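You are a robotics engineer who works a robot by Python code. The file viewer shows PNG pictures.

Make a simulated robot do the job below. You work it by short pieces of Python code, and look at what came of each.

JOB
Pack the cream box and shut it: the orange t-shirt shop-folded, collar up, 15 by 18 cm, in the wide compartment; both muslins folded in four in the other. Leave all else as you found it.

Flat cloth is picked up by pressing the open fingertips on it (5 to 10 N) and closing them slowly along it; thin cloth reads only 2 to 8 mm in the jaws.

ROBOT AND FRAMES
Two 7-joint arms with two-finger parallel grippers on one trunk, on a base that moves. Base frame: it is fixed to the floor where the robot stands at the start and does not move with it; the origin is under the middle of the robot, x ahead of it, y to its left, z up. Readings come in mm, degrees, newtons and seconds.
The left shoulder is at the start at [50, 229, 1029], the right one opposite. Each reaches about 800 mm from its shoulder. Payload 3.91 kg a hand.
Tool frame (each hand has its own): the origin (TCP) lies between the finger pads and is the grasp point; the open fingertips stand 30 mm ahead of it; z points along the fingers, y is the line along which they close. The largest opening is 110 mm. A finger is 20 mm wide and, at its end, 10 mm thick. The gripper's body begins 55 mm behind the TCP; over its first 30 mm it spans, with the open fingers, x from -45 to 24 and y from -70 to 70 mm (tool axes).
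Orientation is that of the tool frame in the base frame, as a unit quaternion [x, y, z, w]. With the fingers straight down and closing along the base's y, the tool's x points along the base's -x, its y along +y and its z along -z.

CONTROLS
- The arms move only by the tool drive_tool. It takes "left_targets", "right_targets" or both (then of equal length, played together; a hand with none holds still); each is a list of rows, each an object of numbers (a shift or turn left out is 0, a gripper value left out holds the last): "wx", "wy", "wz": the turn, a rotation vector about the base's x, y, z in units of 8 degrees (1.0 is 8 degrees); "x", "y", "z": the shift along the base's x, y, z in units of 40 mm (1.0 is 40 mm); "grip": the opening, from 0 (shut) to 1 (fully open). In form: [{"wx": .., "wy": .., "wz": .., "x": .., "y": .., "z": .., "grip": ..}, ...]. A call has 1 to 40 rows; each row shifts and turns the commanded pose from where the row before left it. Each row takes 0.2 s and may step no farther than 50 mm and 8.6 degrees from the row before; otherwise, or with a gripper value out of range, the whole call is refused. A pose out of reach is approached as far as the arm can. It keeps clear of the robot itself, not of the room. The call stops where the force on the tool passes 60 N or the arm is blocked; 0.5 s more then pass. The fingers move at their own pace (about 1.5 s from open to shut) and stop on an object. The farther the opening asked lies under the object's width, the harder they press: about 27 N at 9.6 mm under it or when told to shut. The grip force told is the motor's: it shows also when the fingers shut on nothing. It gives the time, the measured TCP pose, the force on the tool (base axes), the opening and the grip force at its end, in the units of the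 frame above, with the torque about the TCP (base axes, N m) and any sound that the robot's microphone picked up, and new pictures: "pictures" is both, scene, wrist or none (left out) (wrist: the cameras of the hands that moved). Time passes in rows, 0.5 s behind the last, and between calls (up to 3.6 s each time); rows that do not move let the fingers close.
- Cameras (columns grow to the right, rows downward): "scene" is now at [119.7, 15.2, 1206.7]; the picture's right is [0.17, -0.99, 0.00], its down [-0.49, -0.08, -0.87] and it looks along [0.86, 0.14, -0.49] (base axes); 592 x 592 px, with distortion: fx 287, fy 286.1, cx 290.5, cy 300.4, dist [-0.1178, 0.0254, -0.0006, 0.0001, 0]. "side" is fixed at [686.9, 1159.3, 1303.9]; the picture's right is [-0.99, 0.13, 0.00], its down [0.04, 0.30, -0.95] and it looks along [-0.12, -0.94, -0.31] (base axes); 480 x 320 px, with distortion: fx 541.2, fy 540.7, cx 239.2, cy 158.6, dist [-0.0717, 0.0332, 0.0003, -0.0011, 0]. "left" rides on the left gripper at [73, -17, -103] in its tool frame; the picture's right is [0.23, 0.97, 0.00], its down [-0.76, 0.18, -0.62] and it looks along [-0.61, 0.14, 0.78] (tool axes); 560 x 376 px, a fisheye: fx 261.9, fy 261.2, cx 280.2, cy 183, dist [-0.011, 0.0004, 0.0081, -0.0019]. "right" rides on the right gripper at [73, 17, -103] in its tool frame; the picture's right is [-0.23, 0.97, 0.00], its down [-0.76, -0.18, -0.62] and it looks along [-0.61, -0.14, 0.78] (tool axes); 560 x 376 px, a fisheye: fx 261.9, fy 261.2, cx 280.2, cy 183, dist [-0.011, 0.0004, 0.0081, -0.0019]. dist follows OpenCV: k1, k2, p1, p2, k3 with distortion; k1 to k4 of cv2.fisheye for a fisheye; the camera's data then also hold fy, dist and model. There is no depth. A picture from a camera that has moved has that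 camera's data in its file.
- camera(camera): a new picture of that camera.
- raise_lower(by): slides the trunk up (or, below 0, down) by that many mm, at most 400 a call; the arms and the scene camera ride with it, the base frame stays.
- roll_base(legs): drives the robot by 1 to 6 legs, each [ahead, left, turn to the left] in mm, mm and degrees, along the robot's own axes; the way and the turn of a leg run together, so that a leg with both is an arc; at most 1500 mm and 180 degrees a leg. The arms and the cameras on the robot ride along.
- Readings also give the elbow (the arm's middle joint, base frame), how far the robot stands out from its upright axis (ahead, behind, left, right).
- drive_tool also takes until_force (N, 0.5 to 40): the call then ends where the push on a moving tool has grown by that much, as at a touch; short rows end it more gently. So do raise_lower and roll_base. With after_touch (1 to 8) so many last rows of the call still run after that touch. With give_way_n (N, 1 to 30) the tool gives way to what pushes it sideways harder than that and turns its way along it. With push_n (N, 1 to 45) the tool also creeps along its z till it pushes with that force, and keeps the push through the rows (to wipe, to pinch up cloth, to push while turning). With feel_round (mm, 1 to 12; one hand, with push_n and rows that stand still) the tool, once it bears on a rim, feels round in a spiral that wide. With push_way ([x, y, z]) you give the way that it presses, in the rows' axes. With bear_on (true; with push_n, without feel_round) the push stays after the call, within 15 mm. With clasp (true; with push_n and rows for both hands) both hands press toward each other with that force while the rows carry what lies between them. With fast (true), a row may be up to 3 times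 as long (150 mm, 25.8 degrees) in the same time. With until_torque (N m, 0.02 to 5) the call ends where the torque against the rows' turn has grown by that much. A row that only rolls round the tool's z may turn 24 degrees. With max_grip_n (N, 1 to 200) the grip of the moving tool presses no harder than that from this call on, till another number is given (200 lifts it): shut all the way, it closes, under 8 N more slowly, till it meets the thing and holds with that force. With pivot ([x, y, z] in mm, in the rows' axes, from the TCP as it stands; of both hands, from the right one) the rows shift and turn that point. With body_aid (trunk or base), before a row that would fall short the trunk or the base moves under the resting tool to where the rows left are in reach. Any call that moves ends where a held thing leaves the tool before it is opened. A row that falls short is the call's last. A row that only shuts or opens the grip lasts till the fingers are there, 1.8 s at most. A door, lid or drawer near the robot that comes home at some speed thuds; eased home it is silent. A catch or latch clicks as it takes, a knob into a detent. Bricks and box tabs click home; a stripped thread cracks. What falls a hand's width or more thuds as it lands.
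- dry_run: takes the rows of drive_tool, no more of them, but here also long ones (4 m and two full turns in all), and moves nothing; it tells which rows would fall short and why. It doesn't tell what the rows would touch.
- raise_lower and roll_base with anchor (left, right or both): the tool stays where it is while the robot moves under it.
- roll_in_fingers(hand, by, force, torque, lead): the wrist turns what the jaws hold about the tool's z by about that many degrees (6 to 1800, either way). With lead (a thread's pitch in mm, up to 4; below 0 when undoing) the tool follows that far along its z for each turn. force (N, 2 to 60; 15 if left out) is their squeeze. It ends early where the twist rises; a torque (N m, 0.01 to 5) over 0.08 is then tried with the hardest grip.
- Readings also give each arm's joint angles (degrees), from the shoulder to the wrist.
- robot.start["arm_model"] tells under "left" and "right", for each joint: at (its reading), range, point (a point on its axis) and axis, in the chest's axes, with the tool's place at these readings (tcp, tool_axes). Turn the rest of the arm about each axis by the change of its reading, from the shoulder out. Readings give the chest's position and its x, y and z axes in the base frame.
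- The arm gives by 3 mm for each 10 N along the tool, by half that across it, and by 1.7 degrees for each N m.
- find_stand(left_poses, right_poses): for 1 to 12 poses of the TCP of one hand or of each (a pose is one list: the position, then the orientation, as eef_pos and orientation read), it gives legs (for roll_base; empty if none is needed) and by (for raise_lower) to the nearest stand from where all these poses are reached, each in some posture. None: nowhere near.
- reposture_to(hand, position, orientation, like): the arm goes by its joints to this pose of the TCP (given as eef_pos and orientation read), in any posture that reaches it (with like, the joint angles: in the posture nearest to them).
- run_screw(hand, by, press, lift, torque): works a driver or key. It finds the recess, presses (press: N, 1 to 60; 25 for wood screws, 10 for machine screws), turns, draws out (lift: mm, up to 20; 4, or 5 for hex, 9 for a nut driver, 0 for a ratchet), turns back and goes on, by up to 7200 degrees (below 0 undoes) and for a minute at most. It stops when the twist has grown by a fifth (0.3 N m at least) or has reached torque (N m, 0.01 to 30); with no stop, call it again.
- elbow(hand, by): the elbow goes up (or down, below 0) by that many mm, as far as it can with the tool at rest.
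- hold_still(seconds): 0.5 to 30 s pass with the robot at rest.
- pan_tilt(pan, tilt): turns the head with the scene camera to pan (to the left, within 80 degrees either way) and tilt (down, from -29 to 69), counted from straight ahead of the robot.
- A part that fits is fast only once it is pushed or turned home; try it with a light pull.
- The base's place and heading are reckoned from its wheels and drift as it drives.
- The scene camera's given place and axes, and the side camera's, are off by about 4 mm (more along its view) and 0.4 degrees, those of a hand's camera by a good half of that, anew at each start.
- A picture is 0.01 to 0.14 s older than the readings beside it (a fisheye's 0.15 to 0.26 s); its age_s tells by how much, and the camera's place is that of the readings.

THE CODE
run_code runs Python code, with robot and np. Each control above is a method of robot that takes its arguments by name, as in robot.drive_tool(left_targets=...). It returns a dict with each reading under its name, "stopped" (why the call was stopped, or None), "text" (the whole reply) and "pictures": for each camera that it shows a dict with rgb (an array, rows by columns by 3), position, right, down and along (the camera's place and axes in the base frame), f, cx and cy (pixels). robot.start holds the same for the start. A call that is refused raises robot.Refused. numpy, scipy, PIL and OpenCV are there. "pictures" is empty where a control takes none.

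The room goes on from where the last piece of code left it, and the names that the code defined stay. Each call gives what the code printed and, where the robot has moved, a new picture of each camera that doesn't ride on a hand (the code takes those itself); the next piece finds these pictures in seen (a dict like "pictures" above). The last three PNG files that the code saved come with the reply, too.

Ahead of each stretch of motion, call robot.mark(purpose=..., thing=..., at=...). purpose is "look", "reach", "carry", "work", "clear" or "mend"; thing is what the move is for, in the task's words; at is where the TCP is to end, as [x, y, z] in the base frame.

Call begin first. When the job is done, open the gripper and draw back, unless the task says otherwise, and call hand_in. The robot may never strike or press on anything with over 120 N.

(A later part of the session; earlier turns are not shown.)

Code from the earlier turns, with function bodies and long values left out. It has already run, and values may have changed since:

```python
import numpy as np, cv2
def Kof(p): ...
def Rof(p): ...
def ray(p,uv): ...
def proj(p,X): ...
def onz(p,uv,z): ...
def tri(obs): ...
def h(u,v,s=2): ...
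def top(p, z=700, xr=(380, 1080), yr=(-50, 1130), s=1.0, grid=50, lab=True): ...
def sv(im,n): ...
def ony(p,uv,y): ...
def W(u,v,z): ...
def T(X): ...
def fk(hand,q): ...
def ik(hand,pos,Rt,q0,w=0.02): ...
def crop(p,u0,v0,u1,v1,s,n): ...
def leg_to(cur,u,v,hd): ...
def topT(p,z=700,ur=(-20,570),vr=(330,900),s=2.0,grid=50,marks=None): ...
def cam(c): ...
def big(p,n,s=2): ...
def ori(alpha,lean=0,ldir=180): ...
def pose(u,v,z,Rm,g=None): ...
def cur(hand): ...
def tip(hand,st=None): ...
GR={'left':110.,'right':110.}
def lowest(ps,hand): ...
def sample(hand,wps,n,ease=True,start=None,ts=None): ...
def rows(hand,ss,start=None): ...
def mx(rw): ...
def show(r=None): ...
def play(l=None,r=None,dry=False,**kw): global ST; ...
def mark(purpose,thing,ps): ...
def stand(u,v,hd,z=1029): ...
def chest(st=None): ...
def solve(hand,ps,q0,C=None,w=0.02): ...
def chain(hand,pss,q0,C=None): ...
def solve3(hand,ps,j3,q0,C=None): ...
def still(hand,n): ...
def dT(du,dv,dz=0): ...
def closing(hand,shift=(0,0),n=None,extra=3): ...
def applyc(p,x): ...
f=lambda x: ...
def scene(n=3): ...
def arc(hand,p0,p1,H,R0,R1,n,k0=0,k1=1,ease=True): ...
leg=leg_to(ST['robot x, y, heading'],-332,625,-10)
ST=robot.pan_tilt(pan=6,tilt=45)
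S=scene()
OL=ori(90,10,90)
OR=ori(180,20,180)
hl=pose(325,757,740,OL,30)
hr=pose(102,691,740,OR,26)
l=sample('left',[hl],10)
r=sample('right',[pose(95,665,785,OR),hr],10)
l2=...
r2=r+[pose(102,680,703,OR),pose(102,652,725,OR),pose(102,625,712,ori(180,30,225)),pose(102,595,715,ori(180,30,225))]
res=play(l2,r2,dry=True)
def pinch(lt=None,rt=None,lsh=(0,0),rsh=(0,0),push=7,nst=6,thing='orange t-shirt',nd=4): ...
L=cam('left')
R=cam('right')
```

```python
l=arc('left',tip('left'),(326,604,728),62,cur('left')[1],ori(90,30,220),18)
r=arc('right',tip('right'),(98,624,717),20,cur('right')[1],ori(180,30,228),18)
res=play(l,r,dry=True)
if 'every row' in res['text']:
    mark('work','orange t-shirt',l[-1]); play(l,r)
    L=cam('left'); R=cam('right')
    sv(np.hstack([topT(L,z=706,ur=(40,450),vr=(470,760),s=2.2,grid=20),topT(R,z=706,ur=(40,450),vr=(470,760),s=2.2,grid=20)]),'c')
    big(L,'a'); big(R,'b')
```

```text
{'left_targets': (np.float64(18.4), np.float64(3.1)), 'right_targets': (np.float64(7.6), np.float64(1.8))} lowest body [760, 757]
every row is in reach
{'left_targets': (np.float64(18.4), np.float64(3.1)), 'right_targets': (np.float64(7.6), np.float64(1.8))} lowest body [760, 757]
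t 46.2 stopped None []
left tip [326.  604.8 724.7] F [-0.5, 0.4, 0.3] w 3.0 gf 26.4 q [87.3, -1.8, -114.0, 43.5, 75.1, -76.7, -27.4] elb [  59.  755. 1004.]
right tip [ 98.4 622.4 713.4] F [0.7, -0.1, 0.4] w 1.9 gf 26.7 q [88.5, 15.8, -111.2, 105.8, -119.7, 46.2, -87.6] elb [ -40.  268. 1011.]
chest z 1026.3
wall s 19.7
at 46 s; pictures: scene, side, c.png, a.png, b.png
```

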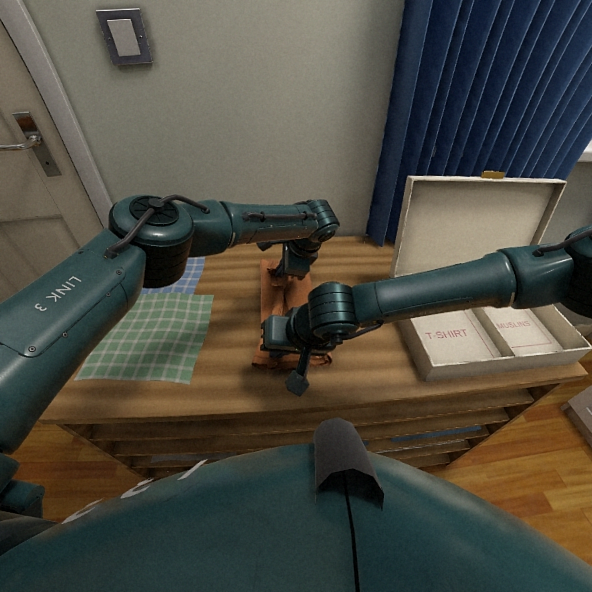

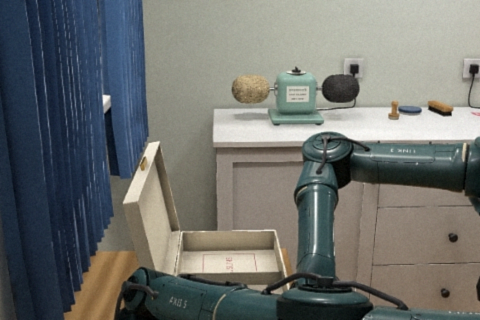

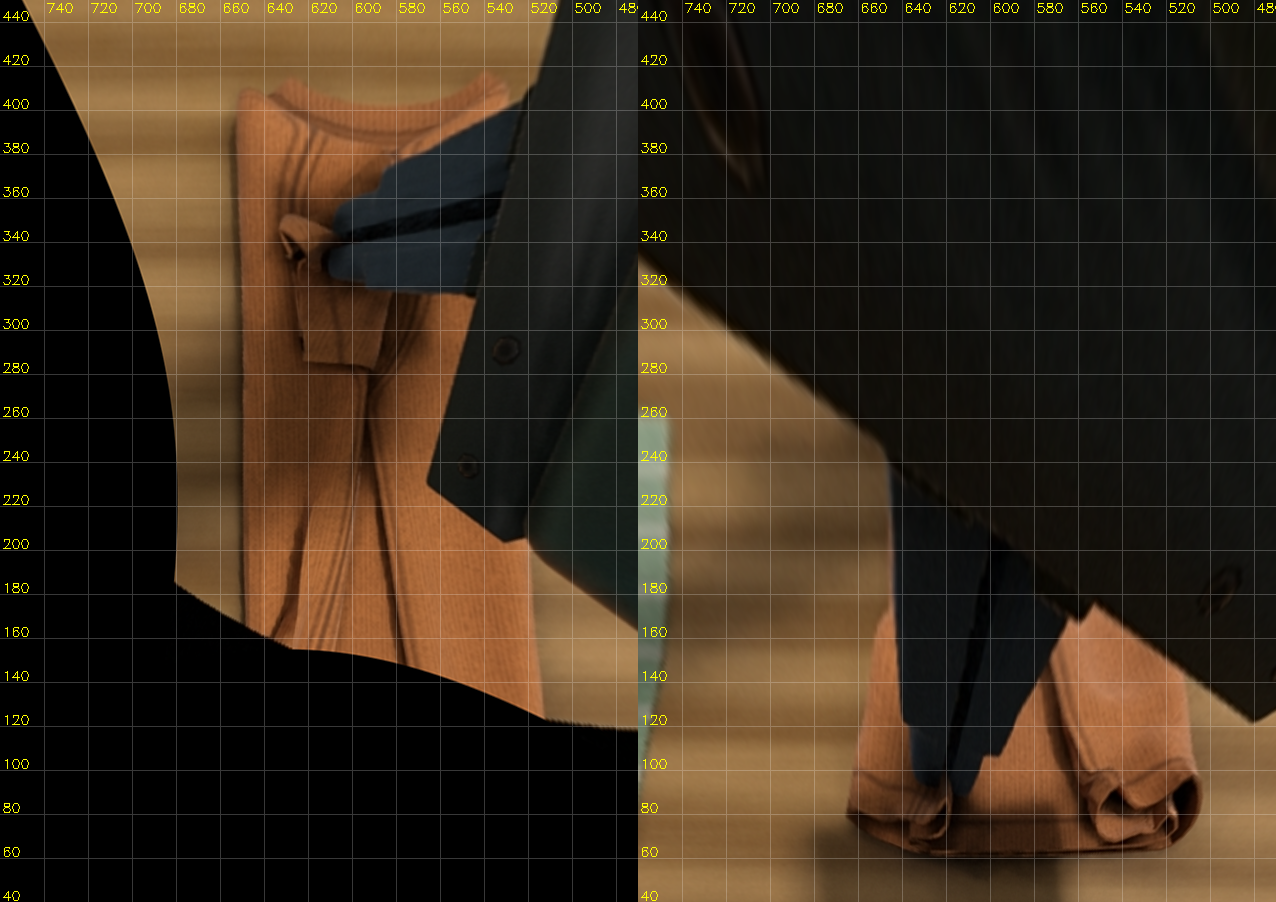

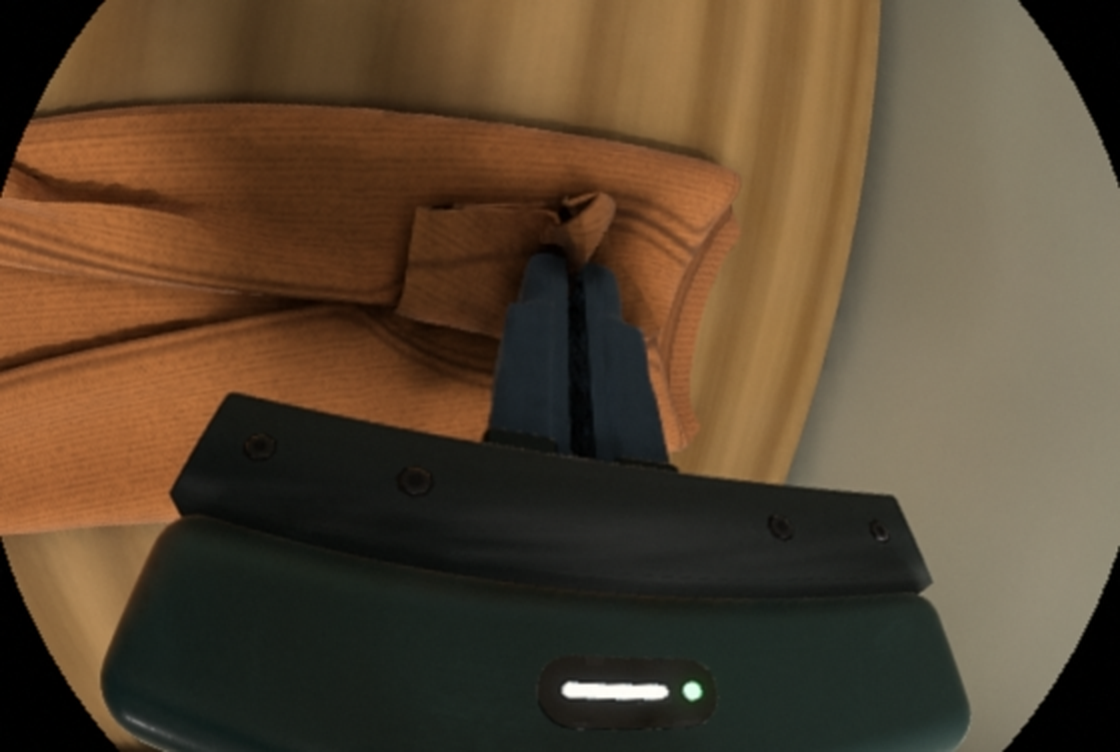

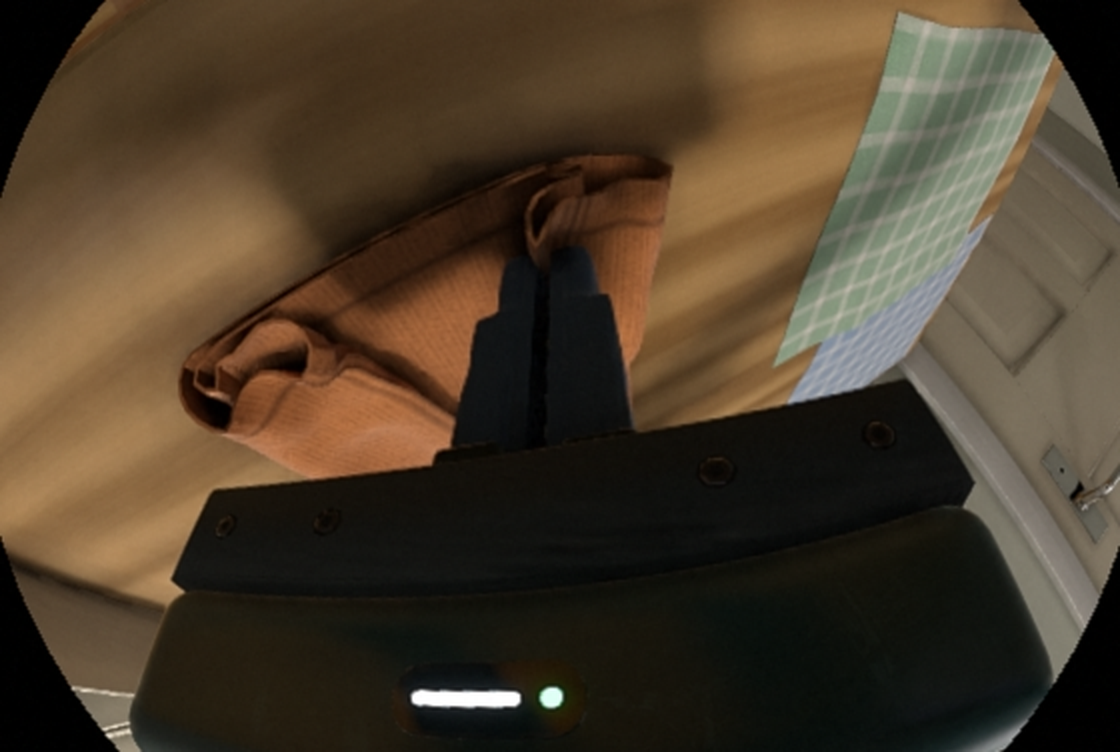

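```python
RL=cur('left')[1]; RR=cur('right')[1]
l=sample('left',[pose(326,630,765,ori(90,26,215)),pose(326,668,783,ori(90,18,195)),pose(326,708,762,ori(90,14,180)),pose(326,676,764,ori(90,22,210)),pose(326,652,750,ori(90,30,225)),pose(326,639,731,ori(90,36,232))],24,ease=False,ts=[.17,.34,.53,.72,.87,1])
r=sample('right',[pose(98,635,724,RR),pose(98,650,728,RR),pose(98,665,724,RR),pose(98,648,727,RR),pose(98,636,724,RR),pose(98,628,717,RR)],24,ease=False,ts=[.17,.34,.53,.72,.87,1])
res=play(l,r,dry=True)
if 'every row' in res['text']:
    mark('mend','orange t-shirt',l[-1]); play(l,r)
    L=cam('left'); R=cam('right')
    sv(np.hstack([topT(L,z=706,ur=(40,450),vr=(470,760),s=2.2,grid=20),topT(R,z=706,ur=(40,450),vr=(470,760),s=2.2,grid=20)]),'c')
    big(L,'a'); big(R,'b')
```

```text
{'left_targets': (np.float64(13.5), np.float64(2.9)), 'right_targets': (np.float64(5.0), np.float64(0.0))} lowest body [754, 757]
every row is in reach
{'left_targets': (np.float64(13.5), np.float64(2.9)), 'right_targets': (np.float64(5.0), np.float64(0.0))} lowest body [754, 757]
t 51.4 stopped None []
left tip [326.7 638.2 731.1] F [-0.4, -0.2, 0.6] w 3.0 gf 27.0 q [86.8, -2.6, -116.2, 41.3, 72.9, -82.5, -29.0] elb [  58.  750. 1002.]
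right tip [ 97.9 628.3 717. ] F [1.0, 0.0, 0.3] w 1.9 gf 26.4 q [88.0, 15.2, -110.6, 105.5, -120.0, 46.6, -87.2] elb [ -39.  272. 1011.]
chest z 1028.9
wall s 20.6
at 51 s; pictures: scene, side, c.png, a.png, b.png
```

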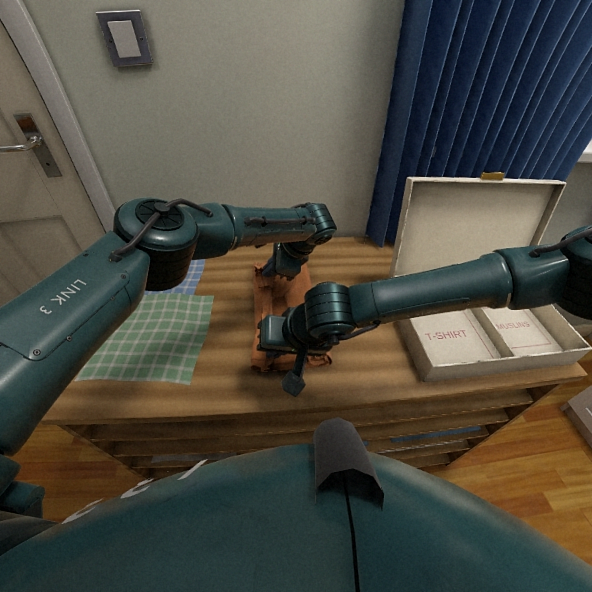

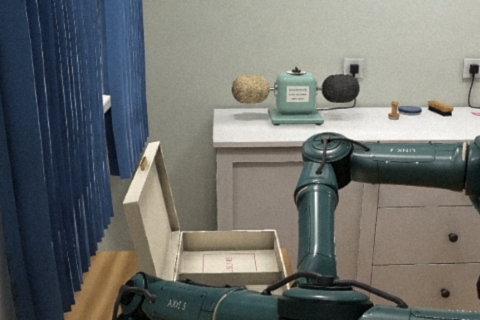

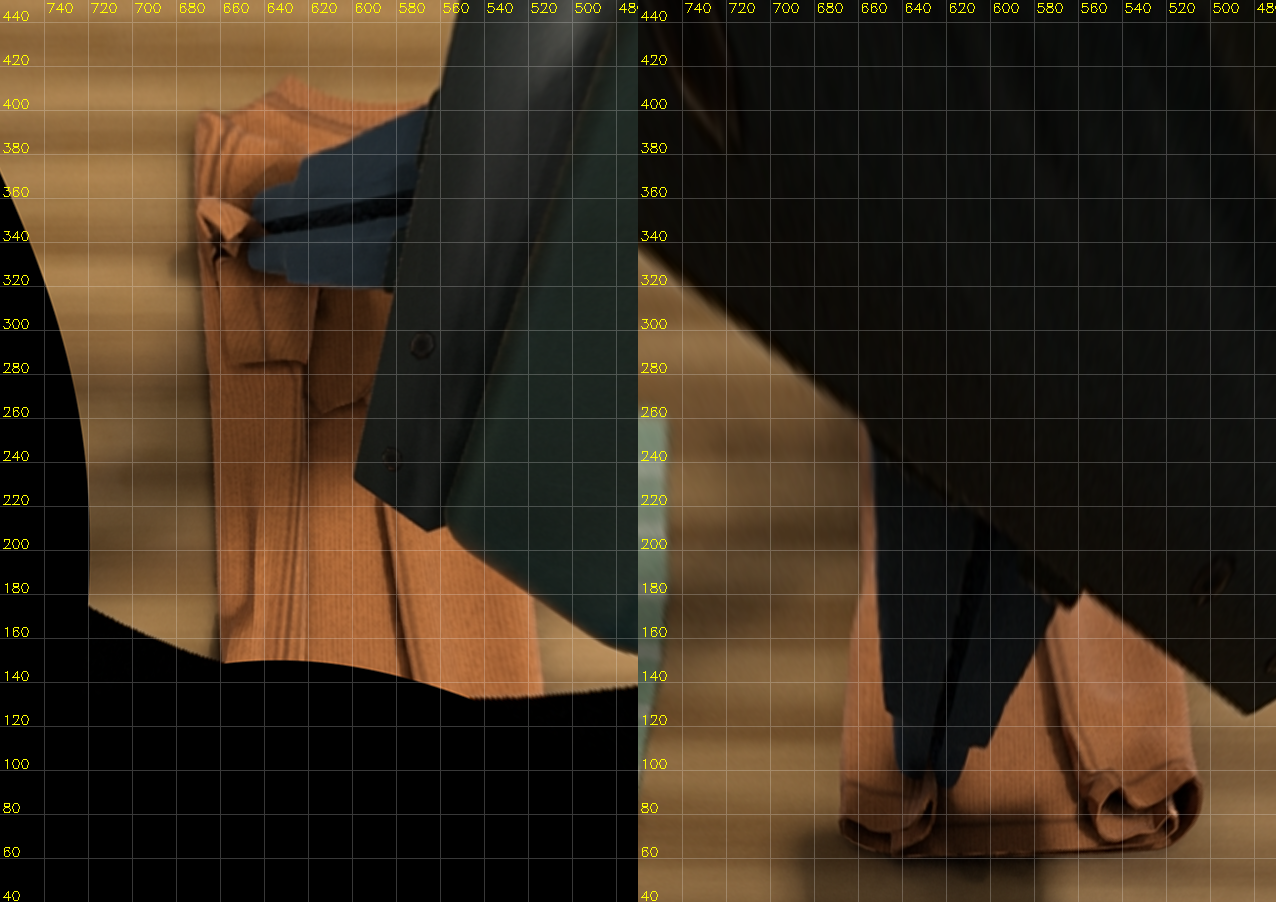

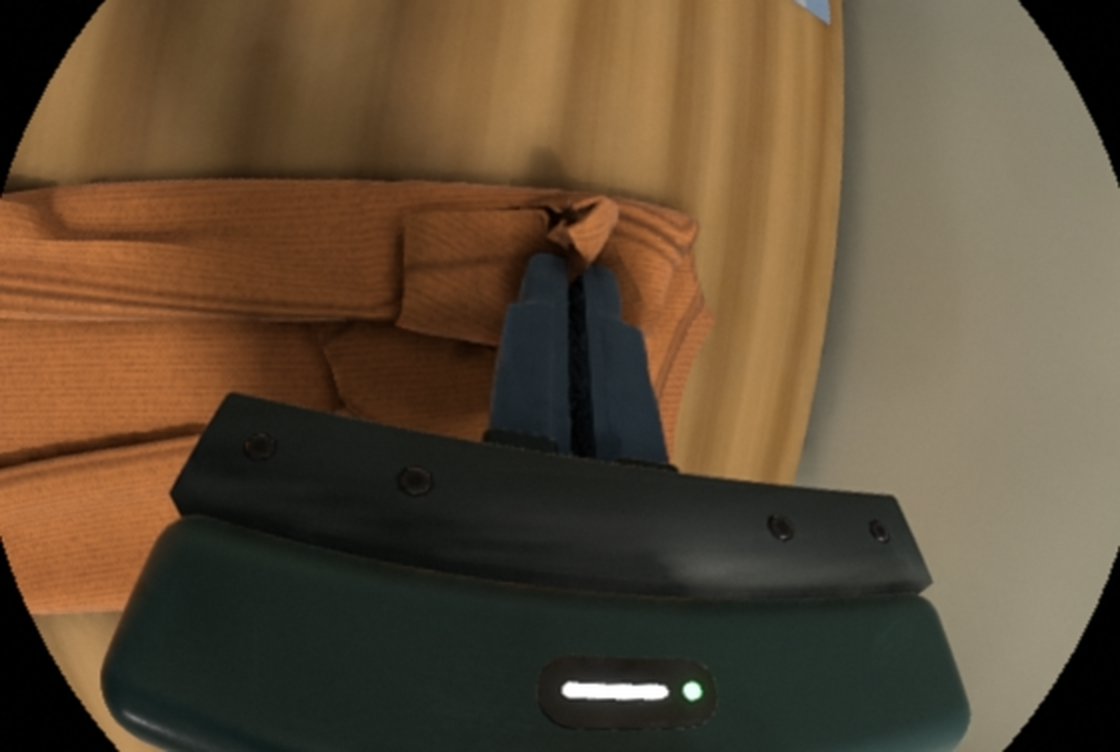

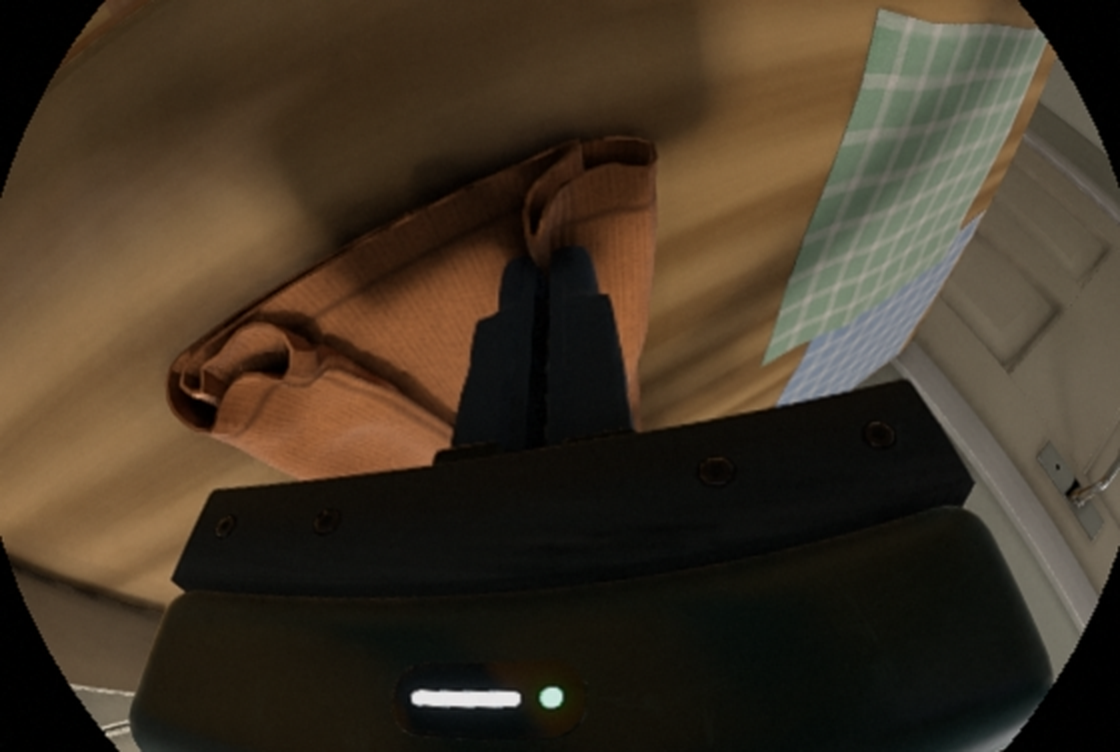

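```python
RL=cur('left')[1]; RR=cur('right')[1]
l=sample('left',[pose(326,634,727,RL,13),pose(326,630,724,RL,24),pose(326,590,723,ori(90,38,228),28),pose(320,572,745,ori(90,34,222),30),pose(250,620,840,ori(110,15,160),30)],20,ease=False,ts=[.1,.22,.5,.66,1])
r=sample('right',[pose(98,620,715,RR,11),pose(98,612,713,RR,20),pose(96,588,716,RR,24),pose(92,570,745,RR,28),pose(70,520,830,ori(180,20,225),30)],20,ease=False,ts=[.1,.22,.5,.66,1])
res=play(l,r,dry=True)
if 'every row' in res['text']:
    mark('clear','orange t-shirt',l[-1]); play(l,r)
    L=cam('left'); R=cam('right'); S=scene()
    sv(np.hstack([topT(L,z=706,ur=(40,450),vr=(470,710),s=2.,grid=20),topT(R,z=706,ur=(40,450),vr=(470,710),s=2.,grid=20),topT(S,z=706,ur=(40,450),vr=(470,710),s=2.,grid=20)]),'c')
    big(L,'a'); big(R,'b')
```

```text
{'left_targets': (np.float64(29.1), np.float64(5.6)), 'right_targets': (np.float64(17.2), np.float64(1.5))} lowest body [741, 753]
every row is in reach
{'left_targets': (np.float64(29.1), np.float64(5.6)), 'right_targets': (np.float64(17.2), np.float64(1.5))} lowest body [741, 753]
t 56.4 stopped None []
left tip [250.1 620.3 839.9] F [0.4, 0.2, 0.2] w 30.2 gf 0.0 q [99.3, 26.9, -99.5, 83.9, 87.9, -75.6, -1.6] elb [  62.  908. 1072.]
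right tip [ 70.4 520.2 830. ] F [0.0, -0.2, 0.1] w 30.9 gf 0.1 q [107.4, 31.8, -107.5, 117.4, -90.3, 58.5, -104.7] elb [ -94.  196. 1105.]
chest z 1029.2
wall s 14.9
at 56 s; pictures: scene, side, c.png, a.png, b.png
```

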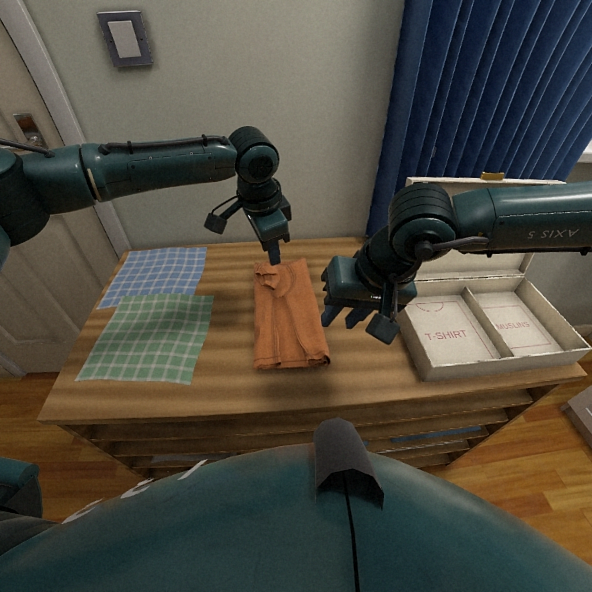

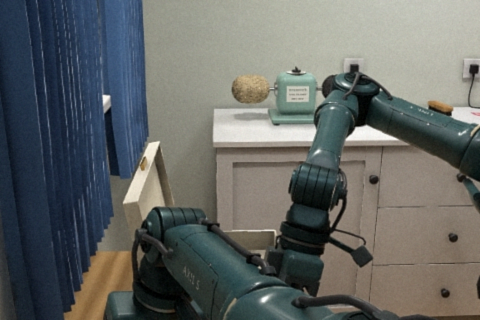

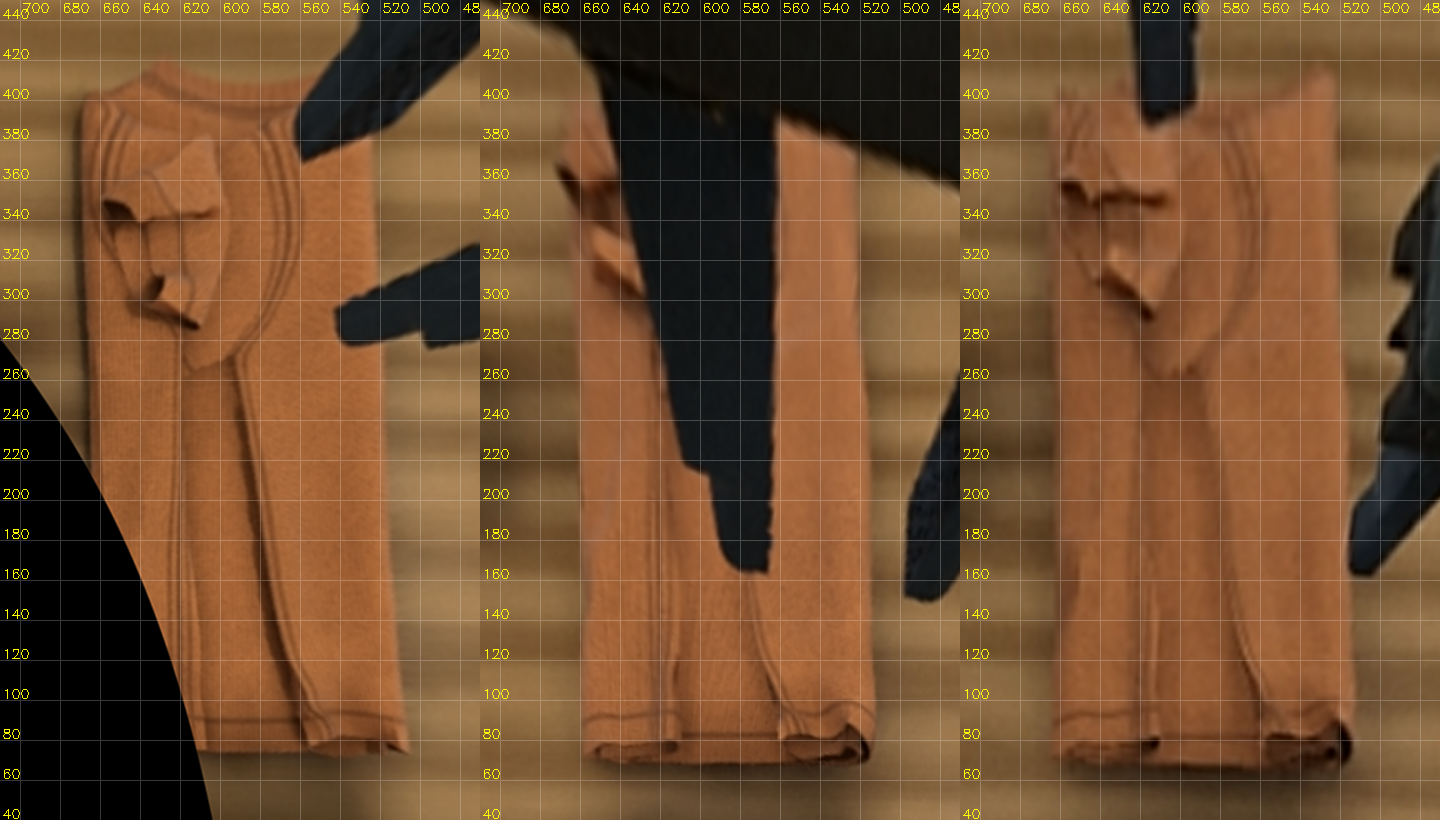

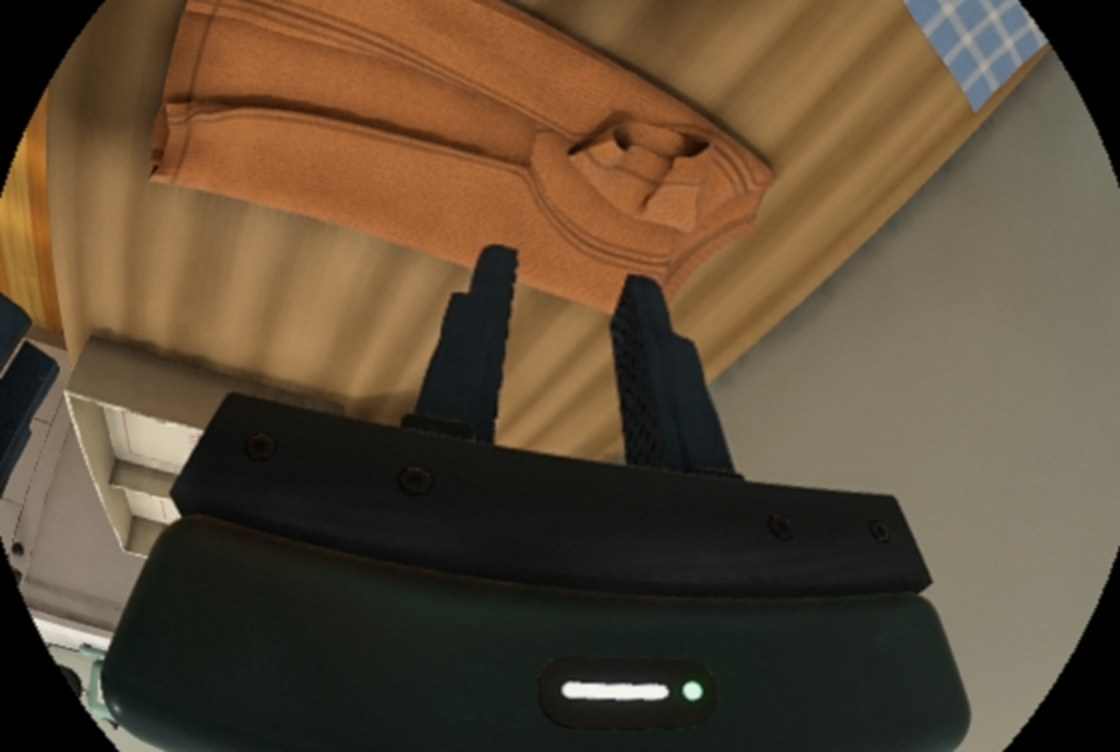

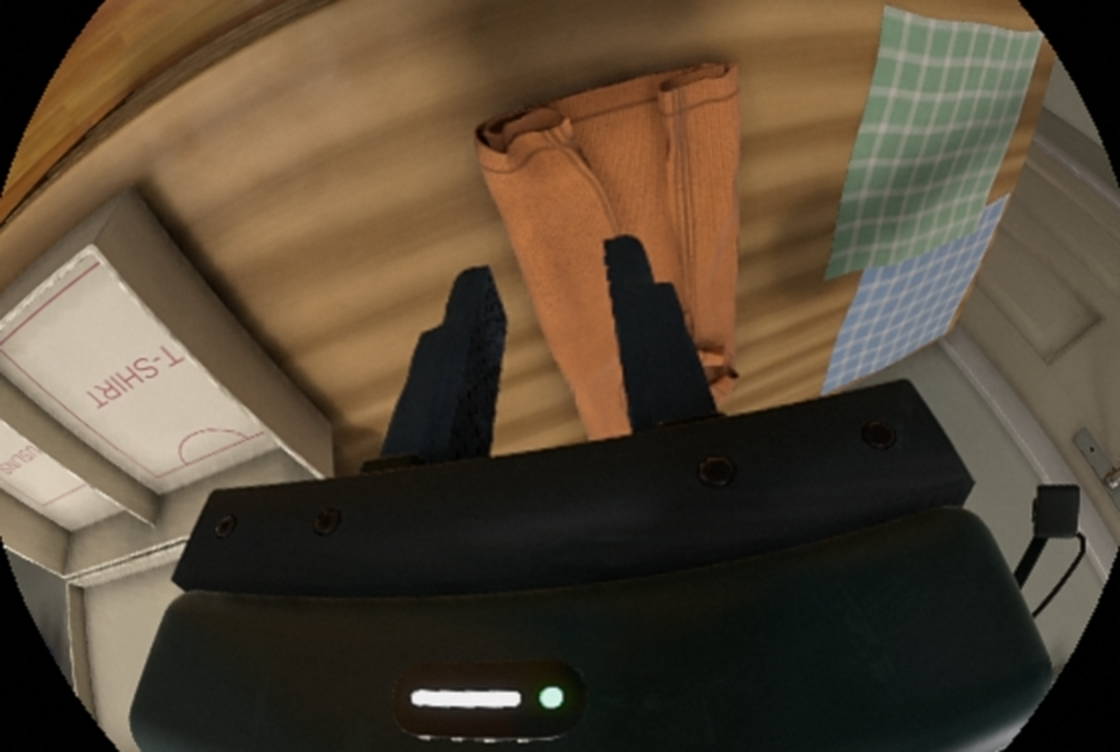

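```python
L5,R5,S5=L,R,S
crop(L,270,45,400,145,8,'a'); crop(R,330,160,390,210,12,'b'); crop(S,245,252,315,302,14,'c')
```

```text
at 56 s; pictures: a.png, b.png, c.png
```

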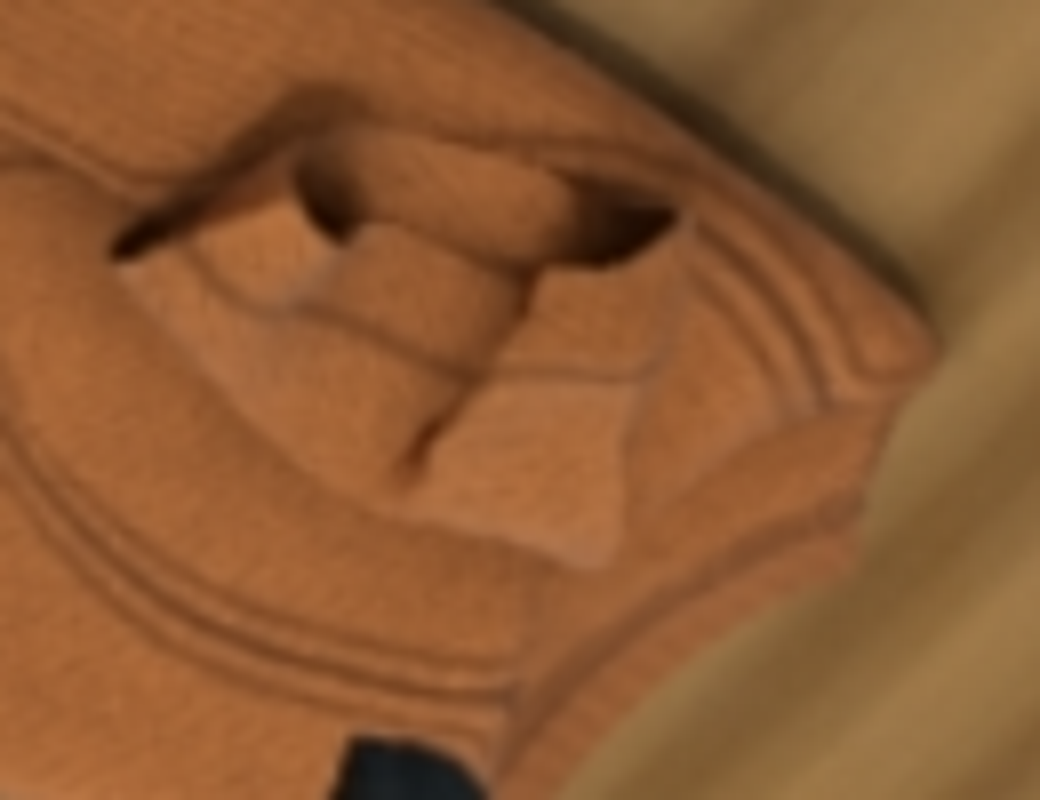

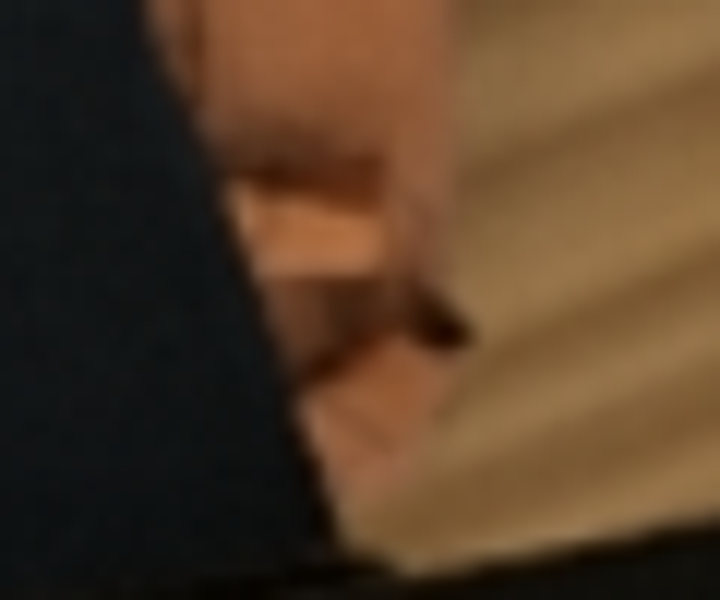

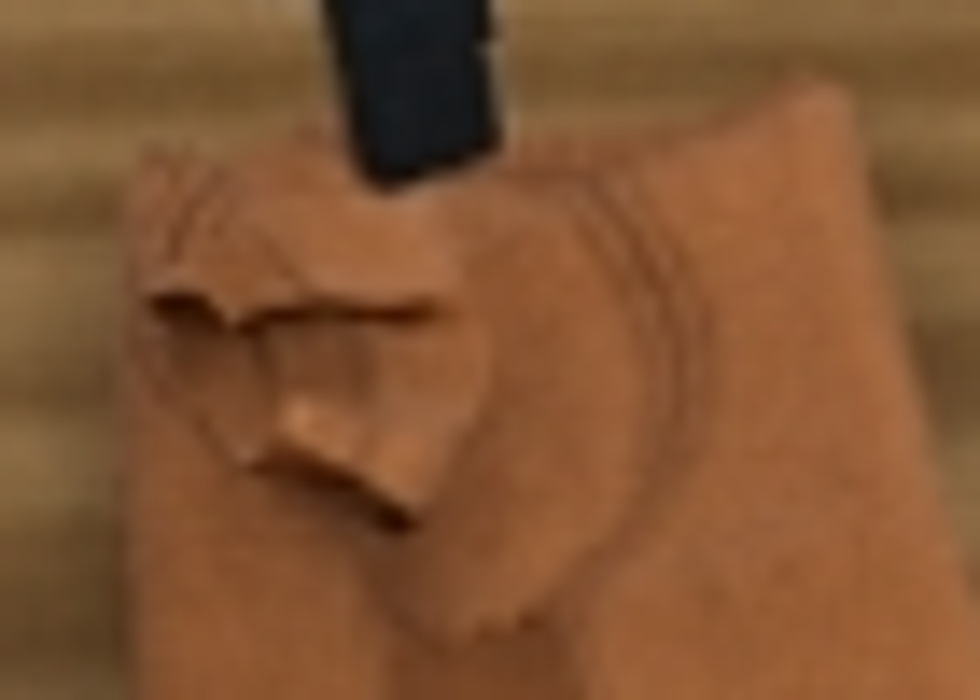

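```python
def cp(x,y,u0,v0,s): return np.array([u0+(x+.5)/s-.5,v0+(y+.5)/s-.5])
l_=lambda x,y:(L,cp(x,y,270,45,8)); r_=lambda x,y:(R,cp(x,y,330,160,12)); s_=lambda x,y:(S,cp(x,y,245,252,14))
for n,o in (('tip',[l_(688,208),r_(478,345),s_(145,298)]),('cuff bottom',[l_(297,195),s_(283,412)]),('cuff corner low',[l_(300,145),s_(245,465)]),('roll near',[l_(110,262),s_(418,522)]),('crease end',[l_(405,485),s_(450,310)]),('shoulder',[l_(940,350),s_(140,155)]),('roll far',[l_(605,565),s_(440,190)])):
    X,e=tri(o); print(n,T(X).round(),e)
```

```text
tip [339. 661. 722.] [[-0.6, 1.1], [-0.3, -0.3], [-0.6, -0.1]]
cuff bottom [289. 636. 734.] [[-0.2, 2.2], [-0.7, 0.5]]
cuff corner low [289. 641. 725.] [[0.0, -0.1], [0.0, -0.0]]
roll near [282. 613. 715.] [[0.0, 0.1], [-0.0, 0.0]]
crease end [339. 604. 715.] [[0.0, 0.1], [-0.0, 0.0]]
shoulder [410. 664. 699.] [[-0.1, 1.5], [-0.5, 0.4]]
roll far [384. 605. 707.] [[0.1, 1.1], [-0.3, 0.4]]
at 56 s; pictures: none, as the robot has not moved
```

```python
OL=ori(180,20,180)
hl=pose(346,638,724,OL,26)
l=sample('left',[pose(330,636,775,ori(165,19,178),27),hl],12)
l2=l+[pose(346,638,706,OL),pose(346,605,735,ori(180,26,195)),pose(346,580,722,ori(180,32,200)),pose(346,548,722,ori(180,35,195))]
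res=play(l2,None,dry=True)
if 'every row' in res['text']:
    mark('mend','orange t-shirt',hl); play(l)
    play(still('left',7),push_n=4,push_way=[0,0,-1])
    L=cam('left'); big(L,'a')
```

```text
{'left_targets': (np.float64(45.9), np.float64(9.1))} lowest body [760]
every row is in reach
{'left_targets': (np.float64(19.3), np.float64(9.1))} lowest body [796]
Traceback (most recent call last):
  File "code32", line 8, in <module>
    mark('mend','orange t-shirt',hl); play(l)
                                      ~~~~^^^
  File "code9", line 62, in play
    t0=time.time(); ST=robot.drive_tool(**a,**kw)
                       ~~~~~~~~~~~~~~~~^^^^^^^^^^
Refused: row 6 steps farther than a row can; nothing moved
at 56 s; pictures: scene, side
```

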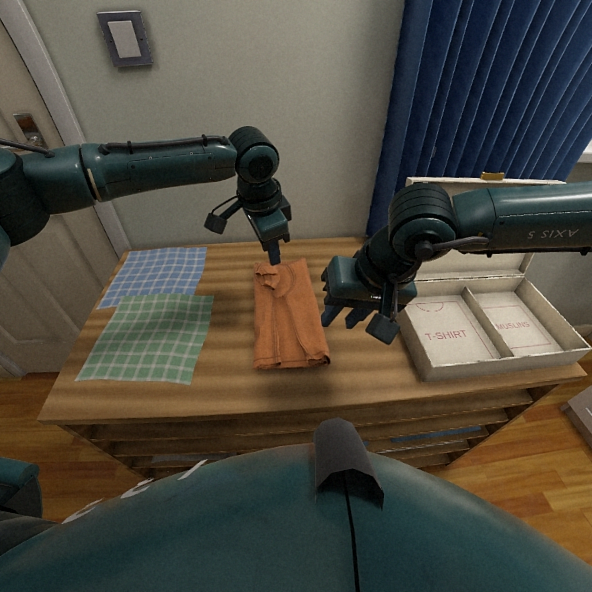

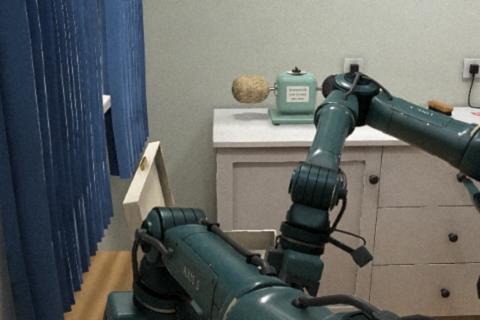

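```python
l=sample('left',[pose(330,636,775,ori(165,19,178),27),hl],14)
mark('mend','orange t-shirt',hl); play(l)
play(still('left',7),push_n=4,push_way=[0,0,-1])
L=cam('left'); big(L,'a')
```

```text
{'left_targets': (np.float64(16.6), np.float64(7.9))} lowest body [796]
t 59.6 stopped None []
left tip [345.2 638.2 723.6] F [0.2, 0.3, 0.6] w 26.2 gf 0.0 q [85.9, 16.2, -103.4, 56.3, 77.5, -64.1, 57.1] elb [  71.  850. 1002.]
right tip [ 70.4 520.2 830. ] F [0.2, -0.3, 0.3] w 30.9 gf 0.1 q [107.4, 31.8, -107.5, 117.4, -90.3, 58.5, -104.7] elb [ -94.  196. 1105.]
chest z 1029.0
wall s 3.4
{'left_targets': (np.float64(0.0), np.float64(0.0))} lowest body [795]
t 61.2 stopped None []
left tip [345.3 638.5 715.3] F [0.3, 0.0, 1.3] w 26.2 gf 0.1 q [85.0, 16.0, -103.5, 55.7, 77.0, -63.4, 57.1] elb [ 70. 849. 998.]
right tip [ 70.3 520.3 830. ] F [0.1, -0.3, 0.4] w 30.9 gf 0.1 q [107.4, 31.8, -107.5, 117.4, -90.3, 58.5, -104.7] elb [ -94.  196. 1105.]
chest z 1029.0
wall s 6.5
at 61 s; pictures: scene, side, a.png
```

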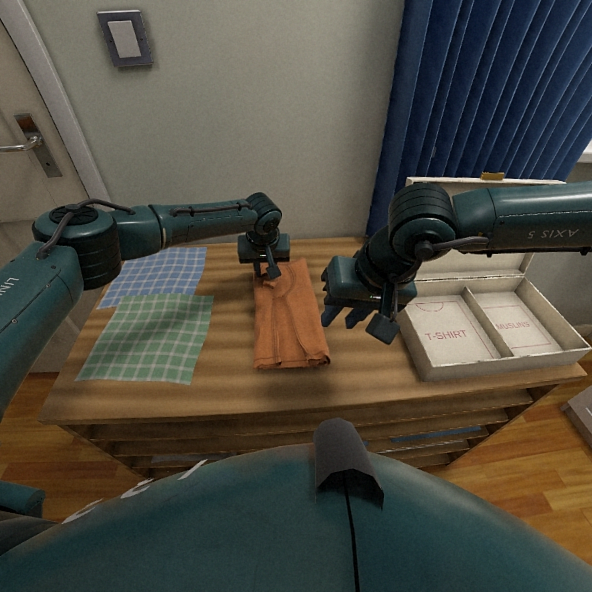

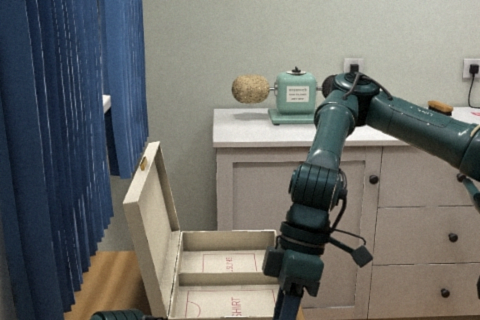

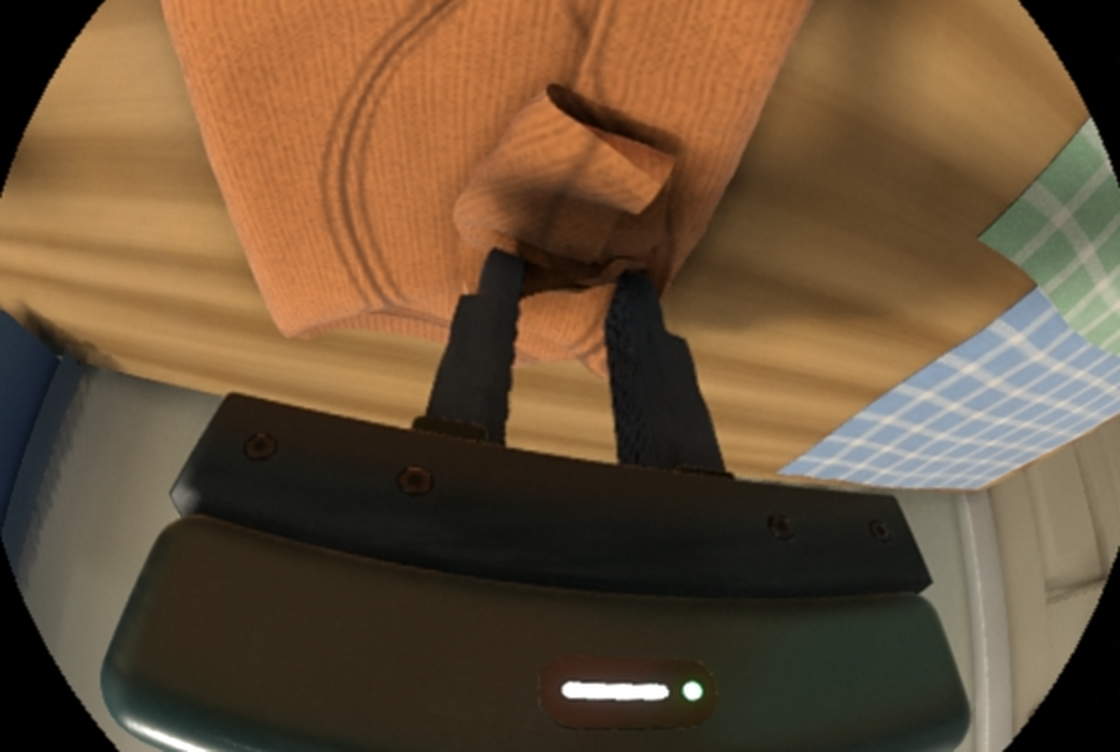

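```python
play(still('left',2)+closing('left',(0,-10)),push_n=4,push_way=[0,0,-1])
t=tip('left')
play(sample('left',[pose(t[0],t[1]-12,t[2]+24,ori(180,23,188))],5))
L=cam('left'); big(L,'a')
```

```text
{'left_targets': (np.float64(1.7), np.float64(0.0))} lowest body [787]
t 63.7 stopped None []
left tip [344.9 628.3 711.2] F [0.4, 1.2, 4.3] w 1.9 gf 26.9 q [84.3, 14.1, -103.2, 53.8, 76.5, -63.3, 57.3] elb [ 70. 838. 994.]
right tip [ 70.1 520.3 830.1] F [0.1, -0.4, 0.2] w 30.9 gf 0.1 q [107.4, 31.8, -107.5, 117.4, -90.3, 58.5, -104.7] elb [ -94.  196. 1105.]
chest z 1029.0
wall s 11.6
{'left_targets': (np.float64(8.4), np.float64(1.2))} lowest body [784]
t 65.1 stopped None []
left tip [344.9 615.4 734.2] F [0.2, 0.1, 0.3] w 1.9 gf 27.1 q [86.7, 12.1, -103.8, 55.2, 74.0, -66.2, 60.5] elb [  71.  828. 1006.]
right tip [ 70.3 520.2 830.1] F [0.1, -0.3, 0.3] w 30.9 gf 0.0 q [107.4, 31.8, -107.5, 117.4, -90.3, 58.5, -104.7] elb [ -94.  196. 1105.]
chest z 1029.0
wall s 6.2
at 65 s; pictures: scene, side, a.png
```

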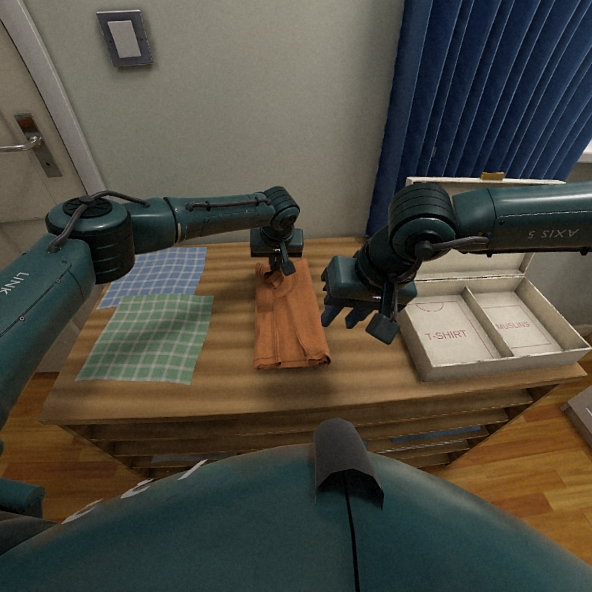

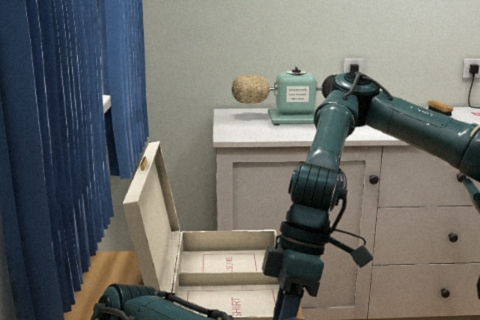

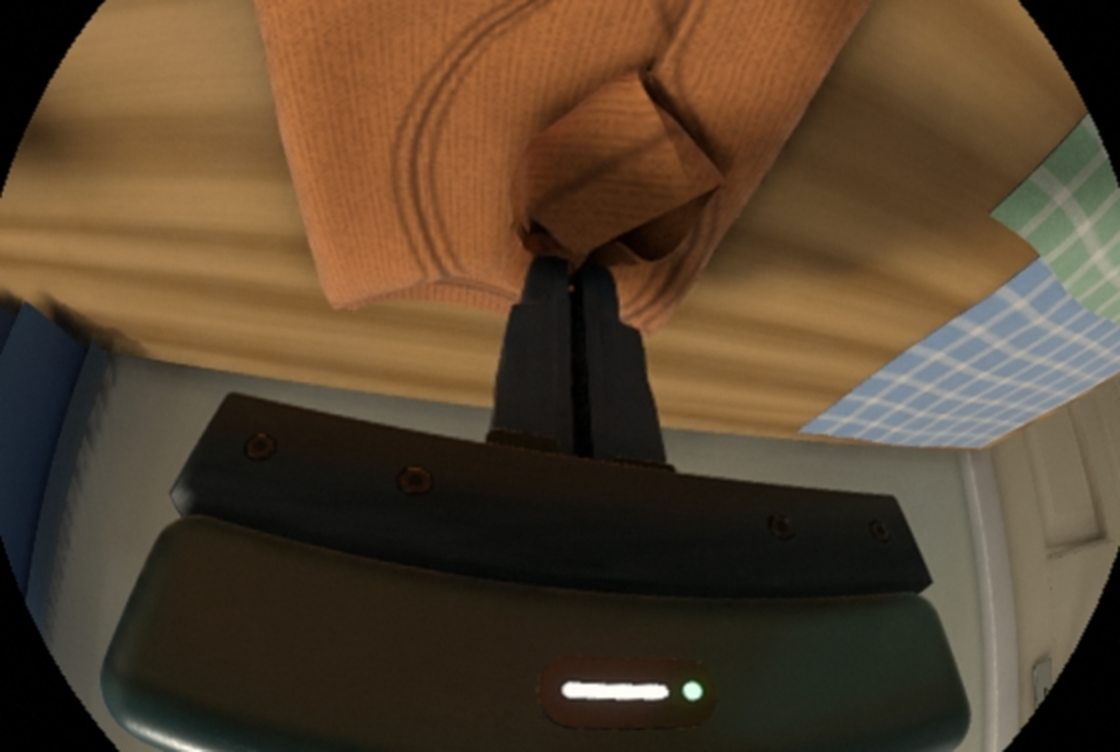

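```python
l=sample('left',[pose(344,595,738,ori(180,28,190)),pose(342,572,726,ori(180,33,190))],8)
play(l)
L=cam('left'); big(L,'a'); sv(topT(L,z=708,ur=(200,450),vr=(470,710),s=3.,grid=20),'b')
```

```text
{'left_targets': (np.float64(9.2), np.float64(2.1))} lowest body [770]
t 67.0 stopped None []
left tip [342.2 572.1 725.5] F [0.4, 0.1, 0.5] w 1.9 gf 27.4 q [85.5, 5.4, -107.8, 55.4, 62.5, -64.7, 73.6] elb [ 67. 792. 998.]
right tip [ 70.3 520.2 830. ] F [0.3, -0.3, 0.2] w 30.9 gf 0.0 q [107.4, 31.8, -107.5, 117.4, -90.3, 58.5, -104.7] elb [ -95.  197. 1105.]
chest z 1029.0
wall s 5.6
at 67 s; pictures: scene, side, a.png, b.png
```

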